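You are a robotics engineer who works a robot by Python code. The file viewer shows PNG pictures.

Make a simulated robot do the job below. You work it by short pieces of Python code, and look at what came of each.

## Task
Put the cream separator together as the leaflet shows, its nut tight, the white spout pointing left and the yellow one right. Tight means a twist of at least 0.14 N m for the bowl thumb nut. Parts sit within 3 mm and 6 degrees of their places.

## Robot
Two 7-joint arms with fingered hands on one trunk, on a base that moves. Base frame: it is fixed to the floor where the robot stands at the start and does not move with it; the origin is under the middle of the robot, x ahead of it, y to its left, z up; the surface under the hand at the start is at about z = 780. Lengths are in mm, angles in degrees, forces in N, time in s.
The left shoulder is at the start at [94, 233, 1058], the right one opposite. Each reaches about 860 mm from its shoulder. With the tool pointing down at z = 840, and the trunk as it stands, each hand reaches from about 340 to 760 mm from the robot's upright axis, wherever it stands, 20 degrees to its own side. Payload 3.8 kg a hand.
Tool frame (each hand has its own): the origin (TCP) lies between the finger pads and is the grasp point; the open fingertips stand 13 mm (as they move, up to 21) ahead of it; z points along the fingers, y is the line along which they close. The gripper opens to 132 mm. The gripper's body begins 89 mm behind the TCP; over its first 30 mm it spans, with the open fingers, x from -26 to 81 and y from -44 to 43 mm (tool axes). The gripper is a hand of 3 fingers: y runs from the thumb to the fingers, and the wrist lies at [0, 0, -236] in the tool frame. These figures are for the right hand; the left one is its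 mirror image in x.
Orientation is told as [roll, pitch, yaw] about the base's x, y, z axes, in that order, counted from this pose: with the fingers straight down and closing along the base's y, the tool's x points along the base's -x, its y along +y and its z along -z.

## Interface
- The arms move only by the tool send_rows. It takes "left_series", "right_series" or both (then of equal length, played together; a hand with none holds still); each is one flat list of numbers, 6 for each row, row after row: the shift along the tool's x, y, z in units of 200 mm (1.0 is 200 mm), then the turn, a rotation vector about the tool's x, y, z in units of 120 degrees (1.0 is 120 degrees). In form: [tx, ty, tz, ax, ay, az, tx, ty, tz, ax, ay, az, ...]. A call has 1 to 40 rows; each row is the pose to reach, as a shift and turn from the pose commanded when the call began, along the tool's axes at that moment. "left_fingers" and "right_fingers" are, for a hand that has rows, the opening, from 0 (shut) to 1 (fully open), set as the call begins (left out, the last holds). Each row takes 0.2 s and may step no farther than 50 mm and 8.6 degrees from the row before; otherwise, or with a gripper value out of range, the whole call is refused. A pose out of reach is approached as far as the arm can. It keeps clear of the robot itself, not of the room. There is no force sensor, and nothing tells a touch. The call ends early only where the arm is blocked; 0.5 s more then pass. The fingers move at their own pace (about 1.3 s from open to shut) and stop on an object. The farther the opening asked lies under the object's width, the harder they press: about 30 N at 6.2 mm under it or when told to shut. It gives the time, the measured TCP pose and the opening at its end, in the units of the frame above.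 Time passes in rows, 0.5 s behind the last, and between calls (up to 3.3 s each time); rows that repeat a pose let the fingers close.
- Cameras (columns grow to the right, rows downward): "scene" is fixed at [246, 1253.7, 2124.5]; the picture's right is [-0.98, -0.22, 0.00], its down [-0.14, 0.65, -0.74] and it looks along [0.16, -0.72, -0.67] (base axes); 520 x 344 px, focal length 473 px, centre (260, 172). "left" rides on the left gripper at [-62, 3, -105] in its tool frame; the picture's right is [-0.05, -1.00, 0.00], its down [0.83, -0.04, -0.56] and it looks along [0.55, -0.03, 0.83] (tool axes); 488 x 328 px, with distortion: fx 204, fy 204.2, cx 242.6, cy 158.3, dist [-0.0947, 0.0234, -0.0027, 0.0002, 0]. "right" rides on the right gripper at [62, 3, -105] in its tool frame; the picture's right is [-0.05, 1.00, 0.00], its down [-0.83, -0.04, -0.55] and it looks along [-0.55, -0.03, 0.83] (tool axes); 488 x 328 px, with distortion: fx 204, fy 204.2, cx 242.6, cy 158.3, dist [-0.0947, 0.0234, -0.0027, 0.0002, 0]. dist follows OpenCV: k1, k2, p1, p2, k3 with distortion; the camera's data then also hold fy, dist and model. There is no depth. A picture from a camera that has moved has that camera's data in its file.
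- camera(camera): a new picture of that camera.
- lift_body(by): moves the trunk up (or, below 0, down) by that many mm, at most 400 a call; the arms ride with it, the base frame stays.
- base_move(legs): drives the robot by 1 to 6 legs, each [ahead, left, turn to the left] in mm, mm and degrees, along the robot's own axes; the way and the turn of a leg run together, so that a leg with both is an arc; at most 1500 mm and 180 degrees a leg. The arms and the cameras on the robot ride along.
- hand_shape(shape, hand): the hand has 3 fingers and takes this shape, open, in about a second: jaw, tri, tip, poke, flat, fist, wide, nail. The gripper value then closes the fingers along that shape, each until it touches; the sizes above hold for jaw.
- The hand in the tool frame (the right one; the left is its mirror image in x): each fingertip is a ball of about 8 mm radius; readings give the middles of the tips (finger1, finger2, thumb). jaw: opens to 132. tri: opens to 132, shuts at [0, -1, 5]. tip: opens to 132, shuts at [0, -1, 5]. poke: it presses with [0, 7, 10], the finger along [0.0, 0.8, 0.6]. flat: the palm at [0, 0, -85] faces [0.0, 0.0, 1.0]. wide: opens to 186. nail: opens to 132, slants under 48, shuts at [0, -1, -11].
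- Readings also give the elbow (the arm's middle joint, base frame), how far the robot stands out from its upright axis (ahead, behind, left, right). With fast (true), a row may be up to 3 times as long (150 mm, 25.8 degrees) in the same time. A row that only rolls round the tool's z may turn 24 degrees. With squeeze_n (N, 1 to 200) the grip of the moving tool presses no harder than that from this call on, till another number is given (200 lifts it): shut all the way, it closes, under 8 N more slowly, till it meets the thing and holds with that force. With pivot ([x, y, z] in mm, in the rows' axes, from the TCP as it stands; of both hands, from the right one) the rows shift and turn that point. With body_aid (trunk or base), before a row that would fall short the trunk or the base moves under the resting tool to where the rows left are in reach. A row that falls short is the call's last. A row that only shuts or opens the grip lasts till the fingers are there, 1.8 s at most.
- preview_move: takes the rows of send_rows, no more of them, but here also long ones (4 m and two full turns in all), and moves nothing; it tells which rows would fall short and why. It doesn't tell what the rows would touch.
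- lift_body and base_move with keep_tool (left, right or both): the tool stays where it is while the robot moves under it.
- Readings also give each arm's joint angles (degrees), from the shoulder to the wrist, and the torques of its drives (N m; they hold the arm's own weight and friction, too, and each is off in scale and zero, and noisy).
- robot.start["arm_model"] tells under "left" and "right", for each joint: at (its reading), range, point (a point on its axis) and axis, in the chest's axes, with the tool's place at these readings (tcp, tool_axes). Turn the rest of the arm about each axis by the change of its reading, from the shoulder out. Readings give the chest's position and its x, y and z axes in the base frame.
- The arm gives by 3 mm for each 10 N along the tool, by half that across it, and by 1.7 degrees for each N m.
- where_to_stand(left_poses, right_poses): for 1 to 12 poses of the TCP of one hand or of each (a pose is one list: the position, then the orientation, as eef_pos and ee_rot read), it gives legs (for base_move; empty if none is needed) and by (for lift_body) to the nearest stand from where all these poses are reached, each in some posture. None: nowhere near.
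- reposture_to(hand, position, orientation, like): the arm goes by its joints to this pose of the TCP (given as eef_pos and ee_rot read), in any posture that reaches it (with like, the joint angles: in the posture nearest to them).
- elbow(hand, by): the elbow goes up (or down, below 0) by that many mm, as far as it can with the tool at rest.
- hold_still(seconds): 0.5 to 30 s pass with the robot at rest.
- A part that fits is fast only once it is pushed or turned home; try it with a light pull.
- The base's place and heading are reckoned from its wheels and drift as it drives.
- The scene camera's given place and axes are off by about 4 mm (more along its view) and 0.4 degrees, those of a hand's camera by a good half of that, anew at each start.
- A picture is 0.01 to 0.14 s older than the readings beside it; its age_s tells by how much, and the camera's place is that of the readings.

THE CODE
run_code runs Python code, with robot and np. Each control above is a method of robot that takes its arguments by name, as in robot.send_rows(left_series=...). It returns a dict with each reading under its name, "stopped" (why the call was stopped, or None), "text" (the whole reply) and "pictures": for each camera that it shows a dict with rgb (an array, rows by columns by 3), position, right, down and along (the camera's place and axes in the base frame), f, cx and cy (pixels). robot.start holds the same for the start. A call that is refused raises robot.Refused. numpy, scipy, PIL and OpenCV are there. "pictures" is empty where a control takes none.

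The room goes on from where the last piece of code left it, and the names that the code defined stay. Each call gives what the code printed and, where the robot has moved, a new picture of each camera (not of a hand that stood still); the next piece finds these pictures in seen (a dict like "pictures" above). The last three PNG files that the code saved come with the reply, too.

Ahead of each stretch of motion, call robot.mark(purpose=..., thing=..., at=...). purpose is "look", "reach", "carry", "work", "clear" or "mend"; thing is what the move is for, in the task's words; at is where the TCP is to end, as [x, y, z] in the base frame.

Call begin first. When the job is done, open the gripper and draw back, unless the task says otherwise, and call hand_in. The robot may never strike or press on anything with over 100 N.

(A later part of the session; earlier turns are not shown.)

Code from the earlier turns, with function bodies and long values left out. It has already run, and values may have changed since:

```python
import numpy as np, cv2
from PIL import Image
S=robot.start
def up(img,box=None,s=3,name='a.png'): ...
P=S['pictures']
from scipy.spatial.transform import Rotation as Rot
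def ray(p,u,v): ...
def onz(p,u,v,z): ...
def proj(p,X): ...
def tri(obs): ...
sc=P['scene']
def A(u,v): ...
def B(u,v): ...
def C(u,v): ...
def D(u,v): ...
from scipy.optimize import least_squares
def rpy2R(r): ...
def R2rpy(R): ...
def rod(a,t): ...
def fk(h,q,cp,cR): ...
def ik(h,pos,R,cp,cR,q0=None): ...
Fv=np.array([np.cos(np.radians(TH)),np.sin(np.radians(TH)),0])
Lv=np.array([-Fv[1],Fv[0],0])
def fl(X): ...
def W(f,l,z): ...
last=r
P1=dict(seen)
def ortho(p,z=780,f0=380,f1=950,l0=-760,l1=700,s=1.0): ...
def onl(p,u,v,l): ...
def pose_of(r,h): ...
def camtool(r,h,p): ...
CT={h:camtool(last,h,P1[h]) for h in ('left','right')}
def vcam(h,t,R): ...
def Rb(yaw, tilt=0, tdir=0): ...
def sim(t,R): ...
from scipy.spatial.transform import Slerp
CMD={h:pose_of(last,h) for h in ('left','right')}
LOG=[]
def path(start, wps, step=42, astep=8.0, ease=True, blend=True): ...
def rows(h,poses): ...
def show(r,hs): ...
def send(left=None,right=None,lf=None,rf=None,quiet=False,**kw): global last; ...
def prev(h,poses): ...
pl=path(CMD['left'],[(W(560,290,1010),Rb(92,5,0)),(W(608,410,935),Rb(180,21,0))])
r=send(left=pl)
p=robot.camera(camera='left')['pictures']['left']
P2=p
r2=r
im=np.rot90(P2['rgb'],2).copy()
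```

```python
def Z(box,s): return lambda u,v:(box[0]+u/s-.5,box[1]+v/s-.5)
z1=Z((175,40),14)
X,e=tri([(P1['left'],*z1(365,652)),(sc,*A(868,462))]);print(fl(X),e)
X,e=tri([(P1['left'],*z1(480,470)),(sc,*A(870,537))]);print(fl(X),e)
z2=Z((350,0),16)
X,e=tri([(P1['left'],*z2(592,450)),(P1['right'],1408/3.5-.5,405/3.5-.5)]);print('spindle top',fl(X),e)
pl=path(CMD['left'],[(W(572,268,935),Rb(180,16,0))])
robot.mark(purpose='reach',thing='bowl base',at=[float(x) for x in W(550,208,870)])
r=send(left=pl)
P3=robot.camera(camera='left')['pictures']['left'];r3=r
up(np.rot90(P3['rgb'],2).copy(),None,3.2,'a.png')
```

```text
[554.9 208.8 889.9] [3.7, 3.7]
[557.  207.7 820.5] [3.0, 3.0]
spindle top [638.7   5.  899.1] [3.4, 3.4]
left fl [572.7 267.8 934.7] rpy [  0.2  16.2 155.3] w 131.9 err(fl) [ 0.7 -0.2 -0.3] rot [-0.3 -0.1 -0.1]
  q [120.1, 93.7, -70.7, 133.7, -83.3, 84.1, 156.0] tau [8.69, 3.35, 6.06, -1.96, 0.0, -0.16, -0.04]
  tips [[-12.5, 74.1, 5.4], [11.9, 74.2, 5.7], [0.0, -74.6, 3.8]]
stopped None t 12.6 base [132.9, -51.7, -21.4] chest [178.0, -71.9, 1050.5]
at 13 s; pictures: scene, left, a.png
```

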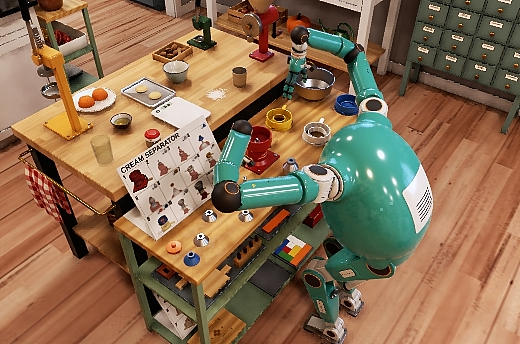

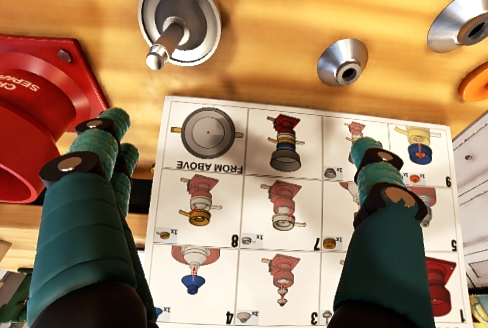

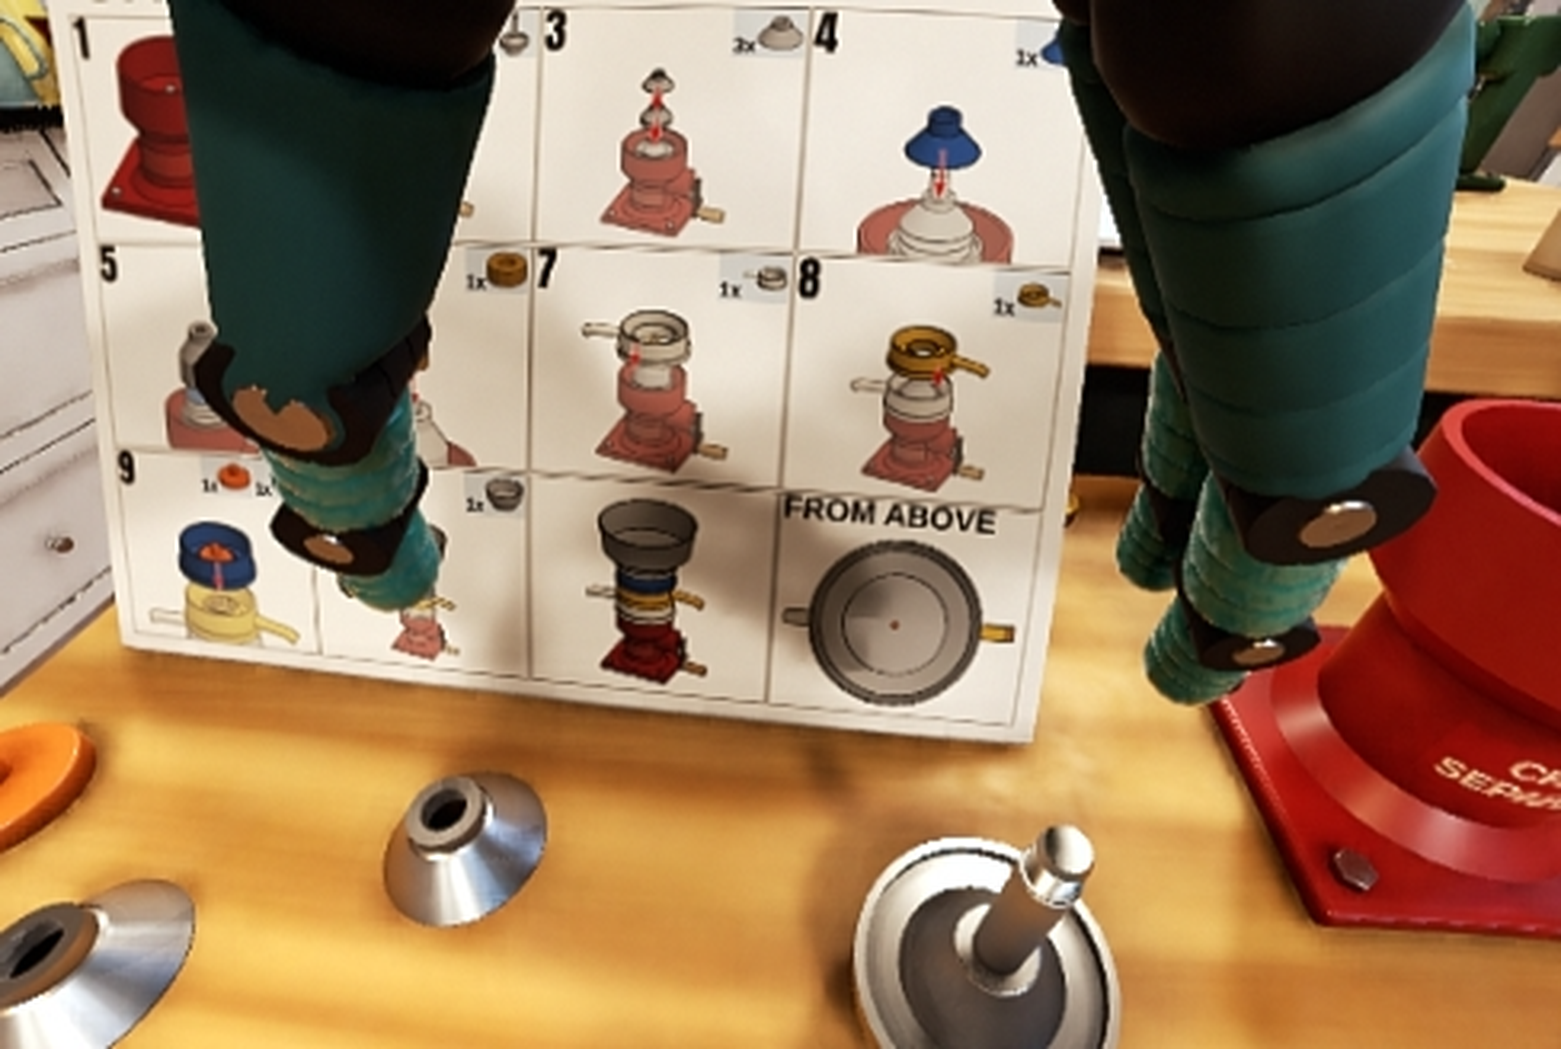

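```python
im=np.rot90(P3['rgb'],2).copy()
up(im,(215,0,265,25),16,'a.png')
up(P3['rgb'],(125,0,235,85),12,'b.png')
up(P1['scene']['rgb'],(225,165,265,205),20,'c.png')
```

```text
at 13 s; pictures: a.png, b.png, c.png
```

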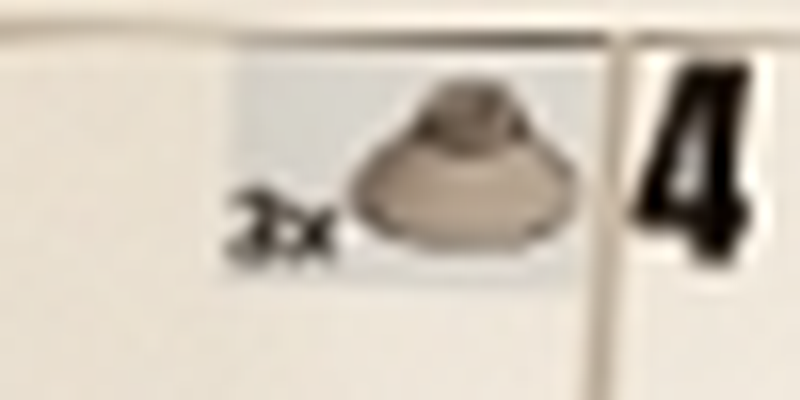

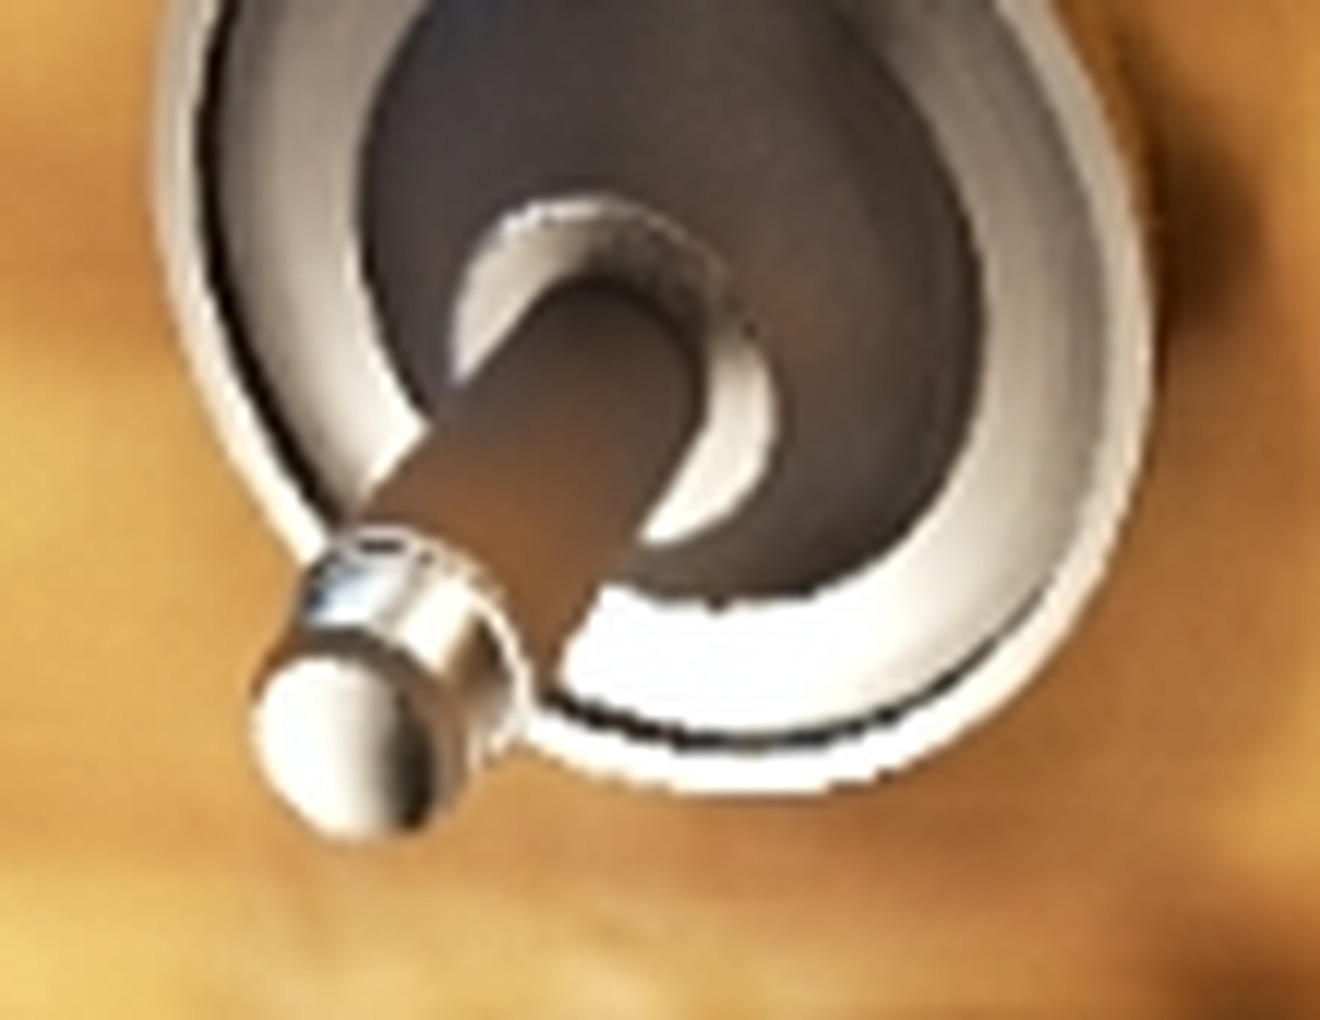

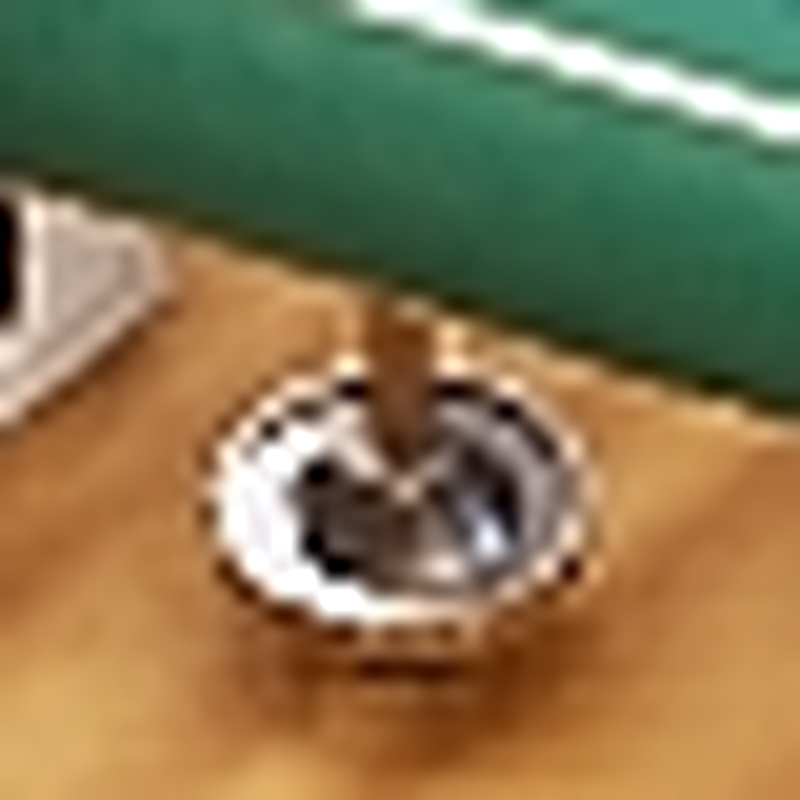

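```python
from scipy.ndimage import map_coordinates, gaussian_filter1d
CAL={'left':np.zeros(6),'right':np.zeros(6)}
def cor(p,h,c=None):
    c=CAL[h] if c is None else c
    M=np.c_[p['right'],p['down'],p['along']];U,_,Vt=np.linalg.svd(M);M=U@Vt
    q=dict(p);q['position']=np.array(p['position'])+M@c[:3];M=M@Rot.from_rotvec(np.radians(c[3:])).as_matrix()
    q['right'],q['down'],q['along']=M.T;return q
def circ(c,r,a):  # c in bench coords (f,l,z)
    a=np.radians(a);return W(*c)+r*(np.cos(a)[:,None]*Fv+np.sin(a)[:,None]*Lv)
def overlay(p,circs,box=None,s=6,name='a.png',pts=None,ret=False,gam=1):
    if box is None:
        al=np.vstack([proj(p,circ(c[:3],c[3],np.arange(0,360,10.))) for c in circs]);lo=al.min(0)-10;hi=al.max(0)+10
        box=(max(0,int(lo[0])),max(0,int(lo[1])),min(p['rgb'].shape[1],int(hi[0])),min(p['rgb'].shape[0],int(hi[1])))
        if s is None: s=max(1,int(700/max(box[2]-box[0],box[3]-box[1])))
    im=p['rgb'][box[1]:box[3],box[0]:box[2]]
    if gam!=1: im=((im/255.)**gam*255).astype(np.uint8)
    im=cv2.resize(im,None,fx=s,fy=s,interpolation=cv2.INTER_CUBIC)
    for c in circs:
        uv=(proj(p,circ(c[:3],c[3],np.arange(0,360,6.)))+.5-box[:2])*s
        for u in uv: cv2.circle(im,(int(round(u[0])),int(round(u[1]))),1,(0,255,0),-1)
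    if pts is not None:
        for u in (np.array(pts)+.5-box[:2])*s: cv2.circle(im,(int(round(u[0])),int(round(u[1]))),2,(255,0,255),-1)
    if ret: return im
    Image.fromarray(im).save(name);print(name,'box',box,'s',s)
def tile(ims,name,n=3):
    H=max(i.shape[0] for i in ims);Wd=max(i.shape[1] for i in ims);rws=-(-len(ims)//n)
    o=np.zeros((H*rws,Wd*min(n,len(ims)),3),np.uint8)
    for k,i in enumerate(ims): o[k//n*H:k//n*H+i.shape[0],k%n*Wd:k%n*Wd+i.shape[1]]=i
    Image.fromarray(o).save(name)
def edges(p,c,r,win=2.0,angs=None,pol=0,thr=8):
    angs=np.arange(0,360,6.) if angs is None else np.array(angs,float)
    u0=proj(p,circ(c,r,angs));ut=proj(p,circ(c,r,angs+1))-u0;uo=proj(p,circ(c,r+1,angs))-u0
    n=np.c_[ut[:,1],-ut[:,0]];n/=np.linalg.norm(n,axis=1)[:,None];n*=np.sign((n*uo).sum(1))[:,None]
    img=p['rgb'].astype(float);t=np.arange(-win-1,win+1.01,.1);out=[]
    for a,b in zip(u0,n):
        xy=a+t[:,None]*b
        if xy[:,0].min()<1 or xy[:,1].min()<1 or xy[:,0].max()>img.shape[1]-2 or xy[:,1].max()>img.shape[0]-2: continue
        v=np.array([map_coordinates(img[...,k],[xy[:,1],xy[:,0]],order=1) for k in range(3)])
        g=gaussian_filter1d(v,5,axis=1,order=1,mode='nearest')*10
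        m=np.linalg.norm(g,axis=0) if np.isscalar(pol) and pol==0 else (pol*g.sum(0)/1.7 if np.isscalar(pol) else np.array(pol)@g)
        m=m[10:-10];i=m.argmax()
        if 0<i<len(m)-1 and m[i]>thr: out.append(xy[i+10])
    return np.array(out).reshape(-1,2)
def rays(p,uv):
    K=np.array([[p['f'],0,p['cx']],[0,p.get('fy',p['f']),p['cy']],[0,0,1.]])
    xy=cv2.undistortPointsIter(np.array(uv,float).reshape(-1,1,2),K,np.array(p.get('dist',np.zeros(5)),float),None,None,(3,30,1e-9)).reshape(-1,2)
    return np.c_[xy,np.ones(len(xy))]@np.array([p['right'],p['down'],p['along']])
def cres(p,uv,c):
    d=rays(p,uv);o=np.array(p['position']);t=(c[2]-o[2])/d[:,2];X=o+d*t[:,None]
    return (np.linalg.norm((X-W(*c[:3]))[:,:2],axis=1)-c[3])*p['f']/np.abs(t)
def fitc(obs,c0,free=(0,1,2,3)):
    c0=np.array(c0,float);free=list(free)
    def f(x):
        c=c0.copy();c[free]=x;return np.concatenate([cres(p,uv,c) for p,uv in obs])
    s=least_squares(f,c0[free],loss='soft_l1',f_scale=.3);c=c0.copy();c[free]=s.x
    return c,float(np.median(abs(s.fun)))
L1,L2,L3=P1['left'],P2,P3
z3=Z((125,0),12)
X,e=tri([(L1,*z1(365,652)),(L3,*z3(350,745))]);print('post top',fl(X),e)
X,e=tri([(L1,*z1(455,510)),(L3,*z3(612,378))]);print('shoulder',fl(X),e)
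def U(u,v): return (488-u/3.2-.5,328-v/3.2-.5)
def E(u,v): return (u/3.5-.5,v/3.5-.5)
X,e=tri([(L1,*E(343,130)),(L2,*U(866,993)),(L3,*U(447,812))]);print('disc1 top',fl(X),e)
X,e=tri([(L1,*E(838,41)),(L2,*U(1428,870)),(L3,*U(1031,742))]);print('leaf corner',fl(X),e)
X,e=tri([(L1,*E(1046,207)),(L3,*U(1356,868))]);print('bolt',fl(X),e)
X,e=tri([(L1,*E(155,240)),(L3,*U(37,952))]);print('disc3 top',fl(X),e)
X,e=tri([(L2,*U(220,932)),(sc,*A(442,868))]);print('float top',fl(X),e)
up(L1['rgb'],(0,5,190,130),8,'a.png')
up(L2['rgb'],(180,0,460,70),6,'b.png')
up(L3['rgb'],(305,0,488,110),8,'c.png')
```

```text
post top [548.1 206.2 880.3] [2.3, 2.3]
shoulder [548.1 206.5 819.1] [2.7, 2.7]
disc1 top [587.6 383.3 798.7] [3.8, 3.1, 2.2]
leaf corner [638.7 165.8 784.5] [4.0, 2.5, 1.7]
bolt [585.   63.3 792.8] [3.2, 3.2]
disc3 top [533.7 505.2 787. ] [0.1, 0.1]
float top [586.6 574.1 810.1] [5.1, 5.1]
at 13 s; pictures: a.png, b.png, c.png
```

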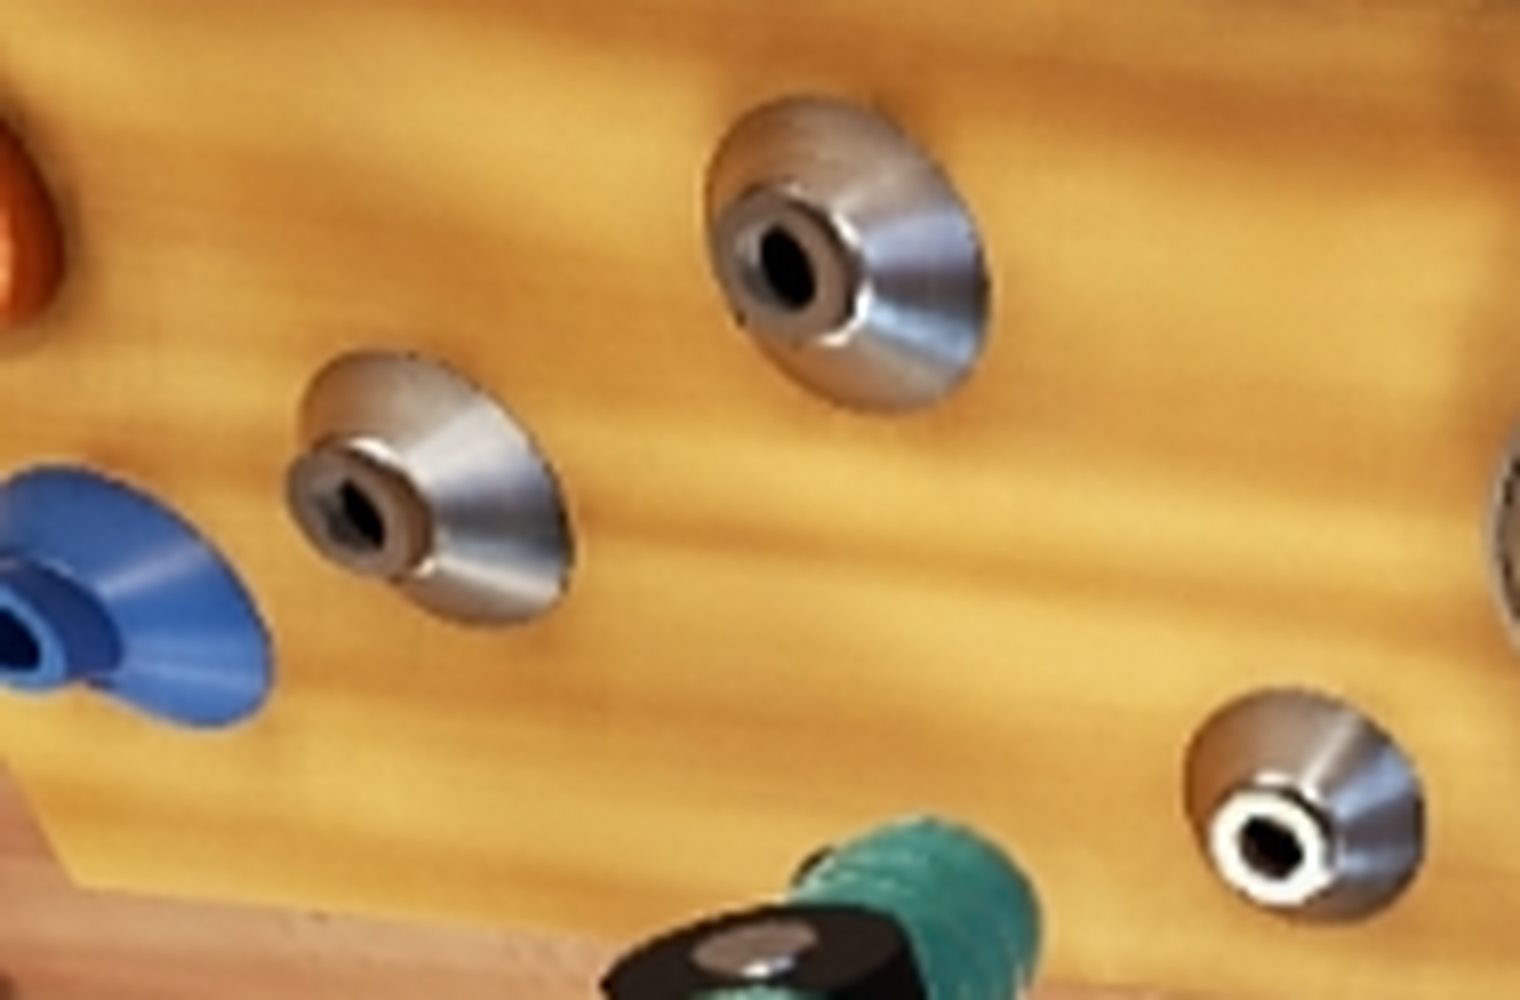

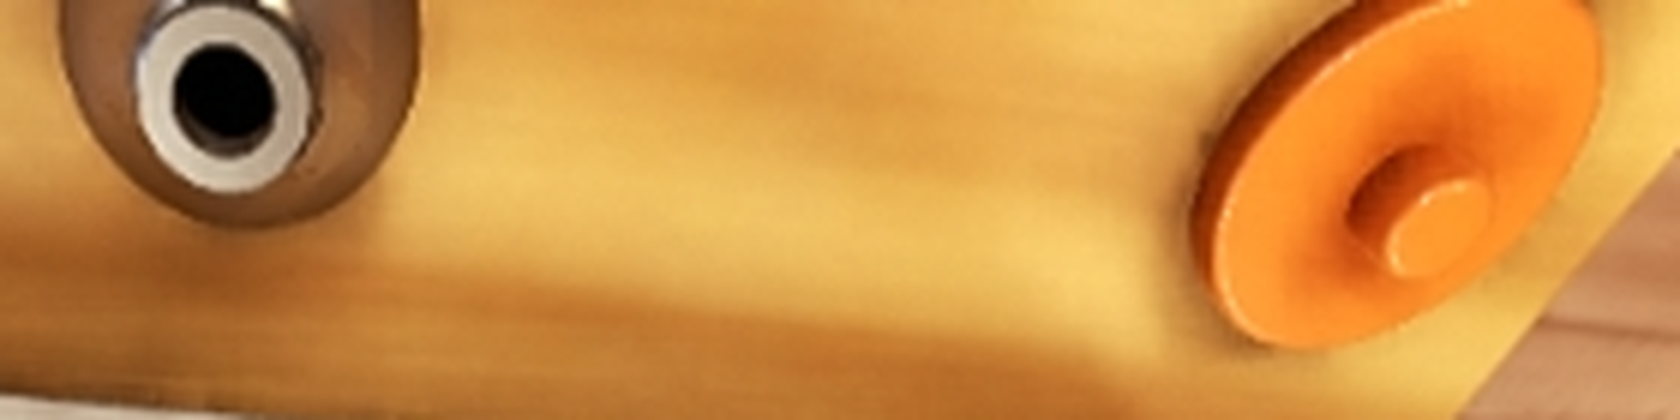

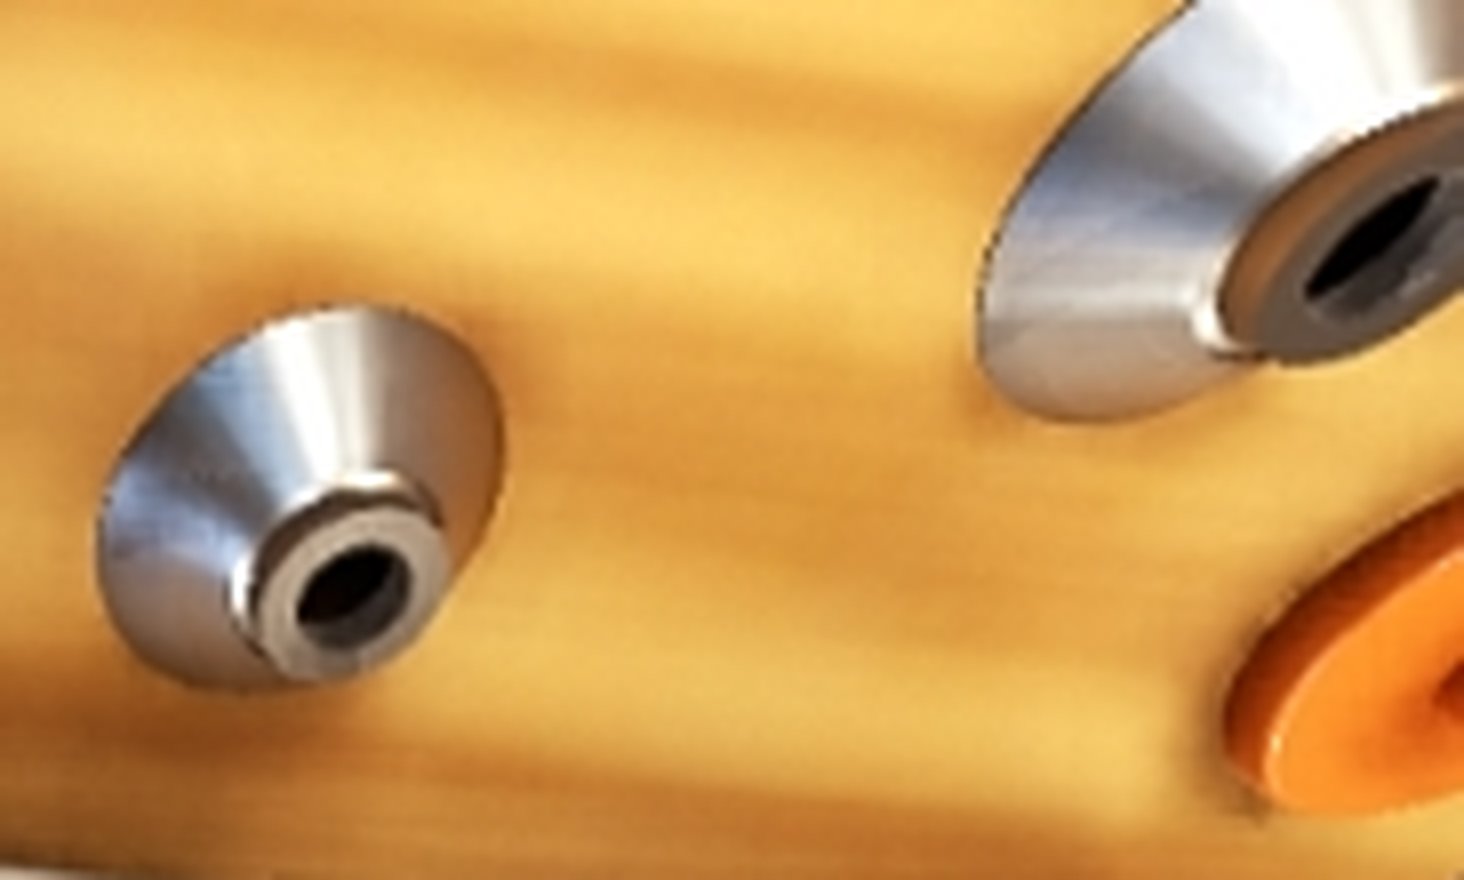

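```python
def snap(p,pts,z,angs=None,win=1.2,pol=0,thr=6,it=2):
    X=np.array([fl(onz(p,u,v,z))[:2] for u,v in pts])
    a=np.linalg.lstsq(np.c_[2*X,np.ones(len(X))],(X**2).sum(1),rcond=None)[0]
    c=np.array([a[0],a[1],z,np.sqrt(a[2]+a[0]**2+a[1]**2)])
    for i in range(it):
        uv=edges(p,c[:3],c[3],win,angs,pol,thr);c,e=fitc([(p,uv)],c,(0,1,3))
        uv=uv[abs(cres(p,uv,c))<max(.35,3*e)]
    return uv,c,e
OBS={}  # name -> list of (hand,pic,uv)
C0={}
VIS=[]
def add(name,h,p,pts,z,zoom=None,**k):
    if zoom: pts=[zoom(*q) for q in pts]
    q=cor(p,h);uv,c,e=snap(q,pts,z,**k);OBS.setdefault(name,[]).append((h,p,uv));C0.setdefault(name,c)
    print(name,c,round(e,2),len(uv));VIS.append(overlay(q,[c],s=None,pts=uv,ret=True))
za=Z((0,5),8);zb=Z((180,0),6);zc=Z((305,0),8)
add('d1b','left',L1,[(810,95),(990,290),(890,413),(705,200)],781,za)
add('d1b','left',L2,[(58,20),(250,228),(420,40)],781,zb)
add('d1b','left',L3,[(350,305),(98,550),(230,692),(506,440)],781,zc)
add('d3b','left',L1,[(380,350),(575,540),(490,627),(300,420)],781,za)
add('d3b','left',L3,[(1190,3),(978,310),(1090,423),(1030,170)],781,zc)
add('rim','left',L1,[(145,440),(460,125),(810,480),(500,812)],818,z1)
add('rim','left',L3,[(155,130),(750,795),(1152,340),(250,480)],818,z3)
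add('bin','left',L1,[(270,450),(460,255),(688,490),(510,685)],805,z1)
add('bin','left',L3,[(360,200),(720,605),(985,330),(400,20)],805,z3)
tile([cv2.resize(v,None,fx=.6,fy=.6,interpolation=cv2.INTER_AREA) for v in VIS],'a.png',3)
```

```text
d1b [589.4 382.8 781.   29.4] 0.11 47
d1b [582.8 381.6 781.   29.4] 0.1 34
d1b [583.  381.9 781.   29.3] 0.19 45
d3b [536.5 490.1 781.   29.1] 0.22 43
d3b [529.6 489.2 781.   29.9] 0.15 24
rim [553.3 205.5 818.   35.6] 0.19 32
rim [542.6 208.2 818.   36.2] 0.19 36
bin [551.  207.8 805.   24.3] 0.11 51
bin [544.6 206.  805.   24.3] 0.11 35
at 13 s; pictures: a.png
```

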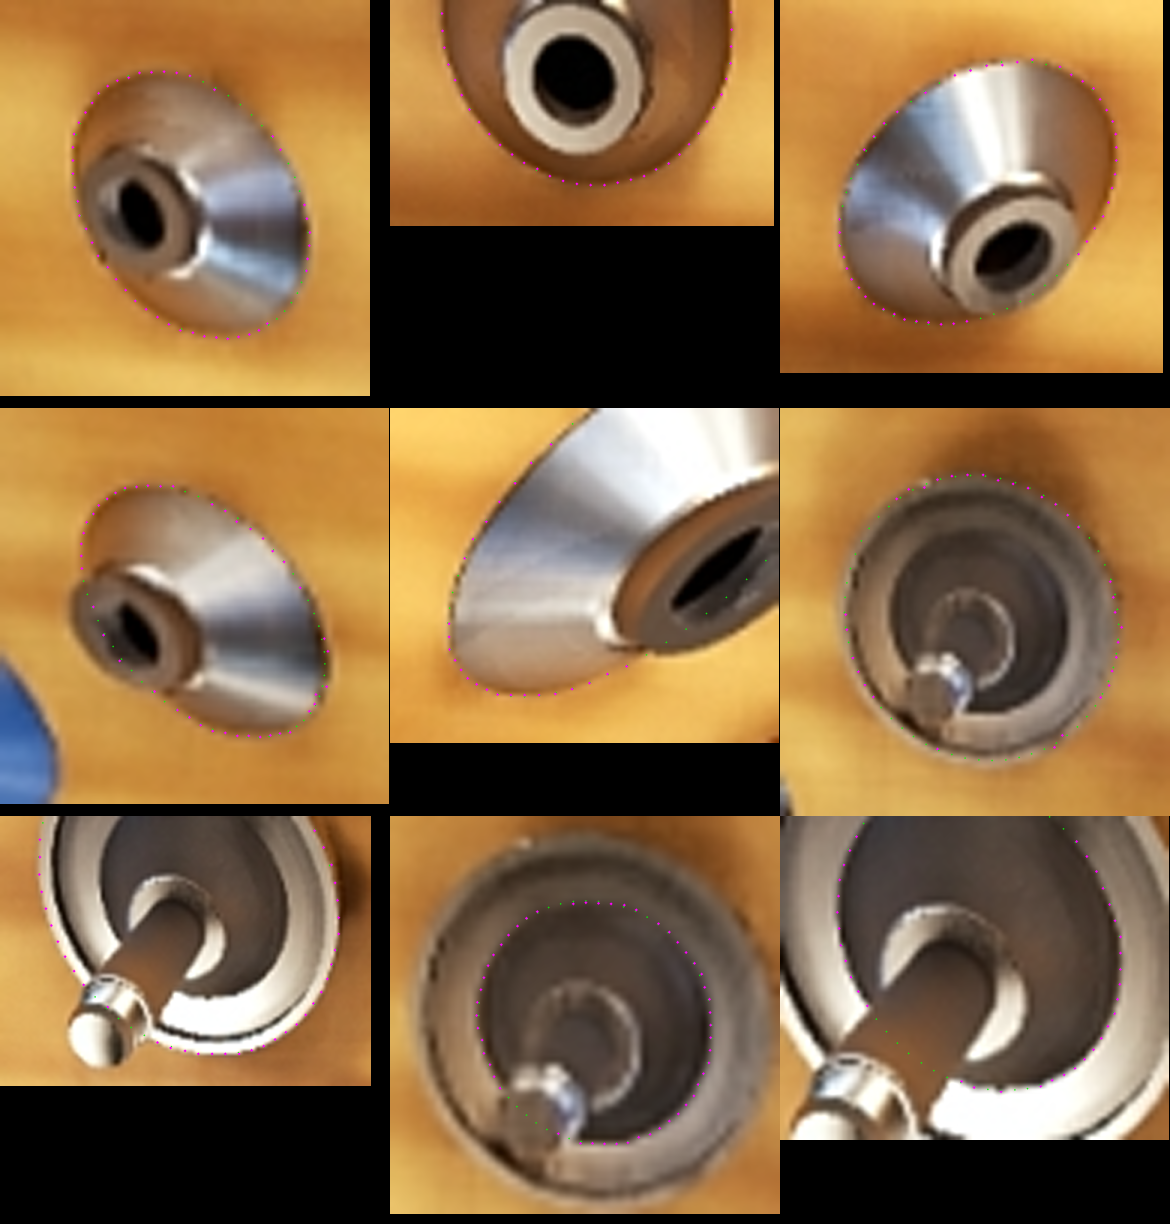

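```python
PT={'posttop':[('left',L1,z1(365,652)),('left',L3,z3(350,745))],
    'leafc':[('left',L1,E(838,41)),('left',L2,U(1428,870)),('left',L3,U(1031,742))],
    'bolt':[('left',L1,E(1046,207)),('left',L3,U(1356,868))],
    'd1top':[('left',L1,za(780,268)),('left',L2,zb(225,100)),('left',L3,zc(354,597))]}
COAX=[['rim','bin','posttop'],['d1b','d1top']]
SAMEZ=[['d1b','d3b']]
def bundle(verbose=True):
    names=list(OBS);pn=list(PT)
    x0=[CAL['left'],CAL['right']]+[C0[n] for n in names]+[fl(tri([(cor(p,h),*uv) for h,p,uv in PT[n]])[0]) for n in pn]
    idx=np.r_[0,np.cumsum([len(a) for a in x0])];key={n:i+2 for i,n in enumerate(names+pn)}
    def f(x):
        g=lambda i:x[idx[i]:idx[i+1]];cal={'left':g(0),'right':g(1)};cache={}
        def cc(p,h):
            if id(p) not in cache: cache[id(p)]=cor(p,h,cal[h])
            return cache[id(p)]
        res=[x[:12]/np.array([2.5,2.5,2.5,.25,.25,.25]*2)*.25]
        for n in names:
            for h,p,uv in OBS[n]: res.append(cres(cc(p,h),uv,g(key[n]))*np.sqrt(6/len(uv)))
        for n in pn:
            for h,p,uv in PT[n]: res.append((proj(cc(p,h),W(*g(key[n])))[0]-uv)*.6)
        for grp in COAX:
            grp=[n for n in grp if n in key]
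            for n in grp[1:]: res.append((g(key[n])[:2]-g(key[grp[0]])[:2])*1.5)
        for grp in SAMEZ:
            for n in grp[1:]: res.append([(g(key[n])[2]-g(key[grp[0]])[2])*1.5])
        return np.concatenate(res)
    s=least_squares(f,np.concatenate(x0),loss='soft_l1',f_scale=.3)
    x=s.x;CAL['left']=x[:6];CAL['right']=x[6:12]
    sd=np.sqrt(np.diag(np.linalg.pinv(s.jac.T@s.jac)))*.25
    with np.printoptions(precision=2):
        print('cal',CAL,'sd',sd[:12])
        for n in names+pn:
            i=key[n];C0[n]=x[idx[i]:idx[i+1]]
            if verbose: print(n,C0[n],'sd',sd[idx[i]:idx[i+1]],[round(float(np.sqrt(np.mean(cres(cor(p,h),uv,C0[n])**2))),2) for h,p,uv in OBS[n]] if n in OBS else [proj(cor(p,h),W(*C0[n]))[0]-uv for h,p,uv in PT[n]])
bundle()
```

```text
cal {'left': array([ 0.27,  3.12,  1.21, -0.06, -0.01, -0.05]), 'right': array([-0., -0.,  0.,  0.,  0.,  0.])} sd [0.46 2.1  2.28 0.15 0.09 0.09 2.5  2.5  2.5  0.25 0.25 0.25]
d1b [585.85 381.82 783.03  29.3 ] sd [0.75 0.26 3.1  0.09] [0.18, 0.14, 0.21]
d3b [532.96 488.54 783.06  29.33] sd [0.95 0.55 3.1  0.17] [0.33, 0.27]
rim [547.71 206.68 813.5   37.2 ] sd [0.46 0.16 3.19 0.16] [0.73, 0.28]
bin [547.61 206.69 808.03  24.14] sd [0.46 0.15 3.21 0.12] [0.23, 0.2]
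posttop [547.7  206.67 886.45] sd [0.48 0.21 3.19] [array([-0.16, -0.19]), array([-0.06, -0.02])]
leafc [638.35 167.22 789.37] sd [0.57 0.52 3.18] [array([0.15, 0.01]), array([-0.05, -0.19]), array([0.2 , 0.24])]
bolt [583.77  66.17 800.24] sd [0.63 0.98 3.38] [array([0.28, 0.57]), array([0.23, 0.12])]
d1top [585.85 381.86 806.66] sd [0.76 0.29 3.15] [array([-0.35,  0.15]), array([-0.11,  0.13]), array([-0.34, -0.24])]
at 13 s; pictures: none, as the robot has not moved
```

```python
np.set_printoptions(precision=2,suppress=True)
ms=[camtool(S,'left',P['left']),camtool(r2,'left',L2),camtool(r3,'left',L3),CT['left']]
print(np.mean([m[0] for m in ms],0),[m[0] for m in ms])
print(np.mean([m[1] for m in ms],0).round(4).tolist())
a=np.array([.554,-.029,.832]);d=np.array([.831,-.043,-.555]);rr=np.cross(d,a)
ML=np.c_[rr,d,a];U_,_,Vt=np.linalg.svd(ML);ML=U_@Vt
mir=np.diag([-1.,1,1])
MR=mir@ML@np.diag([-1.,1,1])
MOUNT={'left':(np.array([-62.5,3.2,-104.8]),ML),'right':(np.array([62.5,3.2,-104.8]),MR)}
def tcam(h,p=None,c=None):
    q=dict(P1[h] if p is None else p);q['position']=MOUNT[h][0];q['right'],q['down'],q['along']=MOUNT[h][1].T
    return cor(q,h,c)
def truepose(h,p):
    M=np.c_[p['right'],p['down'],p['along']];U_,_,Vt=np.linalg.svd(M);R=U_@Vt@MOUNT[h][1].T
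    return np.array(p['position'])-R@MOUNT[h][0],R
def ballsil(q,c,r):
    o=np.array(q['position']);d=np.array(c)-o;D=np.linalg.norm(d);d/=D;e1=np.cross(d,[0,1,0.]);e1/=np.linalg.norm(e1);e2=np.cross(d,e1)
    a=np.radians(np.arange(0,360,10.));s=r/D
    return proj(q,o+D*(np.sqrt(1-s*s)*d+s*(np.cos(a)[:,None]*e1+np.sin(a)[:,None]*e2)))
ims=[]
for h,p in (('left',P['left']),('right',P['right'])):
    q=tcam(h,p)
    pts=np.vstack([ballsil(q,c,8) for c in S[h+'_fingertips']])
    for box in ((90,100,150,180),(340,100,400,180)):
        ims.append(overlay(q,[],box=box,s=7,pts=pts,ret=True))
tile(ims,'a.png',4)
```

```text
[ -62.25    3.67 -104.45] [array([ -62.51,    4.09, -105.  ]), array([ -61.95,    3.57, -105.42]), array([ -62.76,    3.37, -103.3 ]), array([ -61.79,    3.67, -104.09])]
[[-0.052, 0.8314, 0.5533], [-0.9986, -0.0427, -0.0297], [-0.0011, -0.5541, 0.8325]]
at 13 s; pictures: a.png
```

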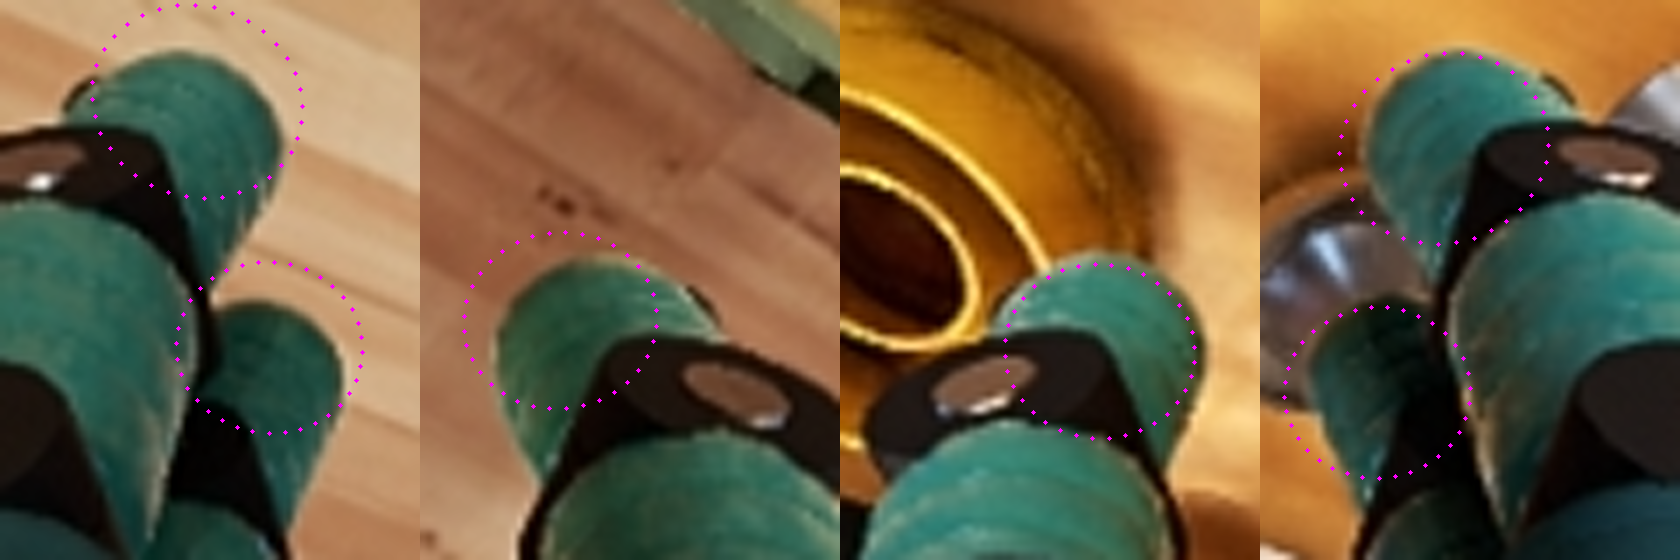

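```python
def arc_edges(p,c,r,a0,a1,win=2.5):
    img=p['rgb'].astype(float);out=[];t=np.arange(-win-1,win+1.01,.1)
    for a in np.radians(np.arange(a0,a1+1,8.)):
        n=np.array([np.cos(a),np.sin(a)]);xy=np.array(c)+(r+t[:,None])*n
        v=np.array([map_coordinates(img[...,k],[xy[:,1],xy[:,0]],order=1) for k in range(3)])
        g=gaussian_filter1d(v[0],5,order=1,mode='nearest')[10:-10];i=g.argmax()
        if 0<i<len(g)-1: out.append(xy[i+10])
    return np.array(out)
def zz(box,k,u,v): return (box[0]+(u-420*k)/7-.5,box[1]+v/7-.5)
b0=(90,100);b1=(340,100)
TIPS=[('left',0,arc_edges(P['left'],zz(b0,0,187,145),13.3,-115,10)),('left',1,arc_edges(P['left'],zz(b0,0,258,385),12,-105,10)),('left',2,arc_edges(P['left'],zz(b1,1,588,350),13,170,290)),
      ('right',2,arc_edges(P['right'],zz(b0,2,1112,346),13.3,-75,10)),('right',0,arc_edges(P['right'],zz(b1,3,1458,143),13.3,170,290))]
def tipres(h,i,uv,cal,r,off):
    q=tcam(h,None,cal);d=rays(q,uv);d/=np.linalg.norm(d,axis=1)[:,None]
    c=np.array(S[h+'_fingertips'][i],float)+[0,0,off];v=c-q['position']
    return (np.linalg.norm(np.cross(d,v),axis=1)-r)
for r_,off in ((8,0),(7.5,0),(7.5,.5),(7,1)):
  for h in ('left','right'):
    def f(x): return np.concatenate([tipres(h,i,uv,np.r_[x,CAL[h][3:]],r_,off) for hh,i,uv in TIPS if hh==h])
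    s=least_squares(f,np.zeros(3));print(r_,off,h,s.x,'tool',MOUNT[h][1]@s.x,np.std(s.fun))
print('bundle tool',MOUNT['left'][1]@CAL['left'][:3])
ims=[]
for h,p in (('left',P['left']),('right',P['right'])):
    for box in ((90,100,150,180),(340,100,400,180)):
        ims.append(overlay(p,[],box=box,s=7,pts=np.vstack([t[2] for t in TIPS if t[0]==h]),ret=True))
tile(ims,'a.png',4)
```

```text
8 0 left [-0.03 -0.84  5.23] tool [ 2.2  -0.08  4.82] 0.5042899549429112
8 0 right [-1.73 -0.04  1.15] tool [-0.51 -1.76  0.97] 0.21768065095525232
7.5 0 left [-0.08 -0.31  4.53] tool [ 2.25 -0.04  3.94] 0.4721943417872568
7.5 0 right [-1.72  0.5   0.39] tool [-0.55 -1.75  0.05] 0.1824756125492991
7.5 0.5 left [-0.08 -0.59  4.94] tool [ 2.25 -0.04  4.44] 0.4721942970481643
7.5 0.5 right [-1.72  0.23  0.81] tool [-0.55 -1.75  0.55] 0.1824756127146821
7 1 left [-0.13 -0.32  4.66] tool [2.32 0.01 4.05] 0.45877722345228555
7 1 right [-1.72  0.49  0.46] tool [-0.58 -1.75  0.11] 0.19426095845415314
bundle tool [ 3.25 -0.44 -0.72]
at 13 s; pictures: a.png
```

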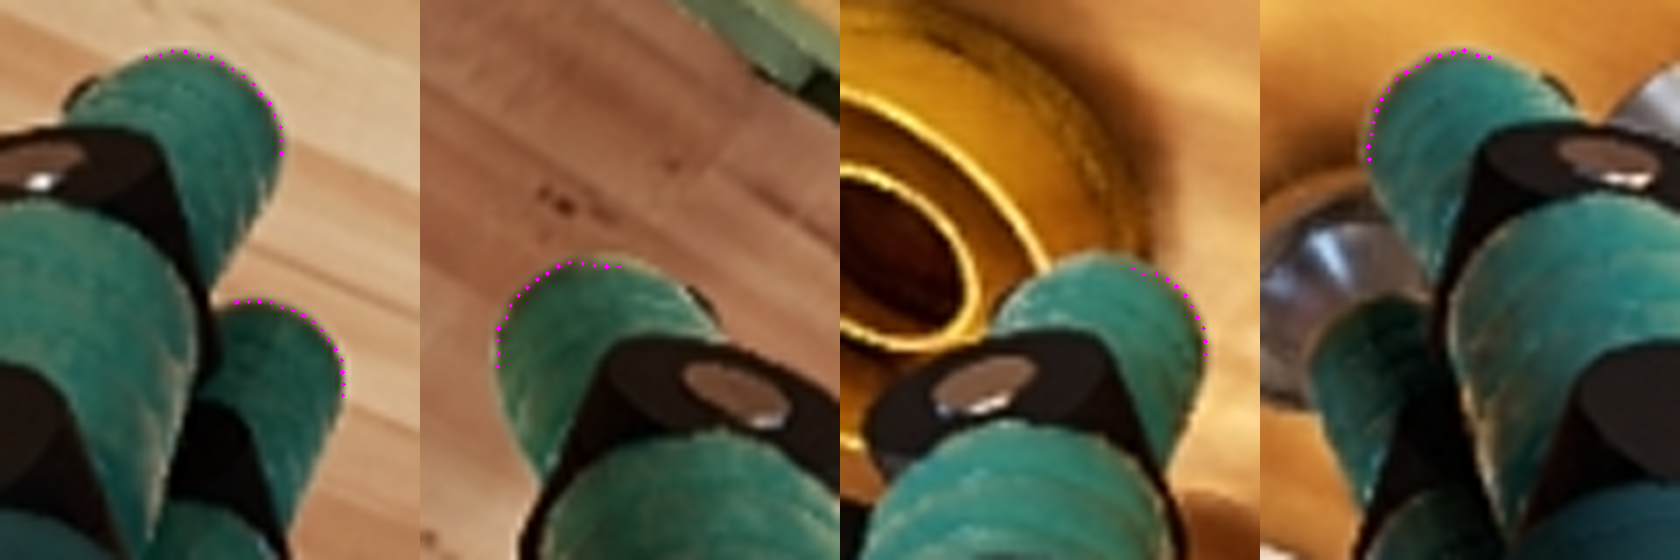

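```python
PRI={'left':np.array([2.4,-0.05,3.9]),'right':np.array([-.55,-1.75,0.1])}
def bundle(verbose=True):
    names=list(OBS);pn=list(PT)
    x0=[CAL['left'],CAL['right']]+[C0[n] for n in names]+[fl(tri([(cor(p,h),*uv) for h,p,uv in PT[n]])[0]) for n in pn]
    idx=np.r_[0,np.cumsum([len(a) for a in x0])];key={n:i+2 for i,n in enumerate(names+pn)}
    def f(x):
        g=lambda i:x[idx[i]:idx[i+1]];cal={'left':g(0),'right':g(1)};cache={}
        def cc(p,h):
            if id(p) not in cache: cache[id(p)]=cor(p,h,cal[h])
            return cache[id(p)]
        res=[(MOUNT[h][1]@cal[h][:3]-PRI[h])*.25/.8 for h in cal]+[cal[h][3:] for h in cal]
        for n in names:
            for h,p,uv in OBS[n]: res.append(cres(cc(p,h),uv,g(key[n]))*np.sqrt(6/len(uv)))
        for n in pn:
            for h,p,uv in PT[n]: res.append((proj(cc(p,h),W(*g(key[n])))[0]-uv)*.6)
        for grp in COAX:
            grp=[n for n in grp if n in key]
            for n in grp[1:]: res.append((g(key[n])[:2]-g(key[grp[0]])[:2])*1.5)
        for grp in SAMEZ:
            for n in grp[1:]: res.append([(g(key[n])[2]-g(key[grp[0]])[2])*1.5])
        return np.concatenate(res)
    s=least_squares(f,np.concatenate(x0),loss='soft_l1',f_scale=.3)
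    x=s.x;CAL['left']=x[:6];CAL['right']=x[6:12]
    sd=np.sqrt(np.diag(np.linalg.pinv(s.jac.T@s.jac)))*.25
    print('cal',{h:(MOUNT[h][1]@CAL[h][:3],CAL[h][3:]) for h in CAL})
    for n in names+pn:
        i=key[n];C0[n]=x[idx[i]:idx[i+1]]
        if verbose is True or (verbose and n in verbose): print(n,C0[n],'sd',sd[idx[i]:idx[i+1]],[round(float(np.sqrt(np.mean(cres(cor(p,h),uv,C0[n])**2))),2) for h,p,uv in OBS[n]] if n in OBS else [proj(cor(p,h),W(*C0[n]))[0]-uv for h,p,uv in PT[n]])
bundle()
bx=C0['bin'][:2]
Rg=Rb(165)
tg=W(*bx,850)-Rg@np.array([0,2.,0])
pl=path(CMD['left'],[(tg+[0,0,66],Rg),(tg,Rg,25)])
robot.mark(purpose='reach',thing='bowl base',at=[float(x) for x in tg])
r=send(left=pl,lf=42/132)
def pic(h): return robot.camera(camera=h)['pictures'][h]
L4=pic('left');print(fl(truepose('left',L4)[0]),fl(tg))
overlay(cor(L4,'left'),[C0['rim'],C0['bin'],[*C0['posttop'],4]],box=(120,0,370,220),s=5)
```

```text
cal {'left': (array([ 2.69, -0.62,  3.8 ]), array([-0.06, -0.1 ,  0.05])), 'right': (array([-0.55, -1.75,  0.1 ]), array([0., 0., 0.]))}
d1b [586.92 381.94 778.4   29.33] sd [0.32 0.22 0.9  0.09] [0.18, 0.14, 0.21]
d3b [534.21 488.86 778.43  29.35] sd [0.51 0.48 0.92 0.16] [0.33, 0.27]
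rim [548.34 206.75 808.87  37.21] sd [0.22 0.14 1.04 0.15] [0.72, 0.28]
bin [548.25 206.77 803.41  24.15] sd [0.22 0.14 1.07 0.11] [0.24, 0.2]
posttop [548.32 206.74 881.88] sd [0.26 0.2  1.08] [array([-0.15, -0.17]), array([-0.03, -0.  ])]
leafc [638.97 167.1  784.68] sd [0.43 0.52 1.14] [array([ 0.17, -0.01]), array([-0.06, -0.21]), array([0.23, 0.25])]
bolt [584.09  66.13 795.59] sd [0.6  0.98 1.6 ] [array([0.29, 0.59]), array([0.24, 0.12])]
d1top [586.92 381.97 802.06] sd [0.35 0.26 1.1 ] [array([-0.37,  0.13]), array([-0.11,  0.1 ]), array([-0.33, -0.22])]
left fl [549.49 208.16 850.4 ] rpy [  0.5  -0.1 140.4] w 45.0 err(fl) [ 0.73 -0.54  0.4 ] rot [-0.32  0.4   0.1 ]
  q [114.8, 77.4, -77.3, 127.9, -81.2, 83.8, 148.4] tau [10.89, 5.41, 6.21, -1.21, 0.13, -0.05, -0.03]
  tips [[-12.0, 28.0, 5.2], [12.1, 27.9, 4.6], [0.5, -33.6, 4.2]]
stopped None t 14.4 base [132.9, -51.7, -21.4] chest [178.9, -71.8, 1049.8]
[549.9  208.13 849.47] [548.76 208.7  850.  ]
a.png box (120, 0, 370, 220) s 5
at 14 s; pictures: scene, left, a.png
```

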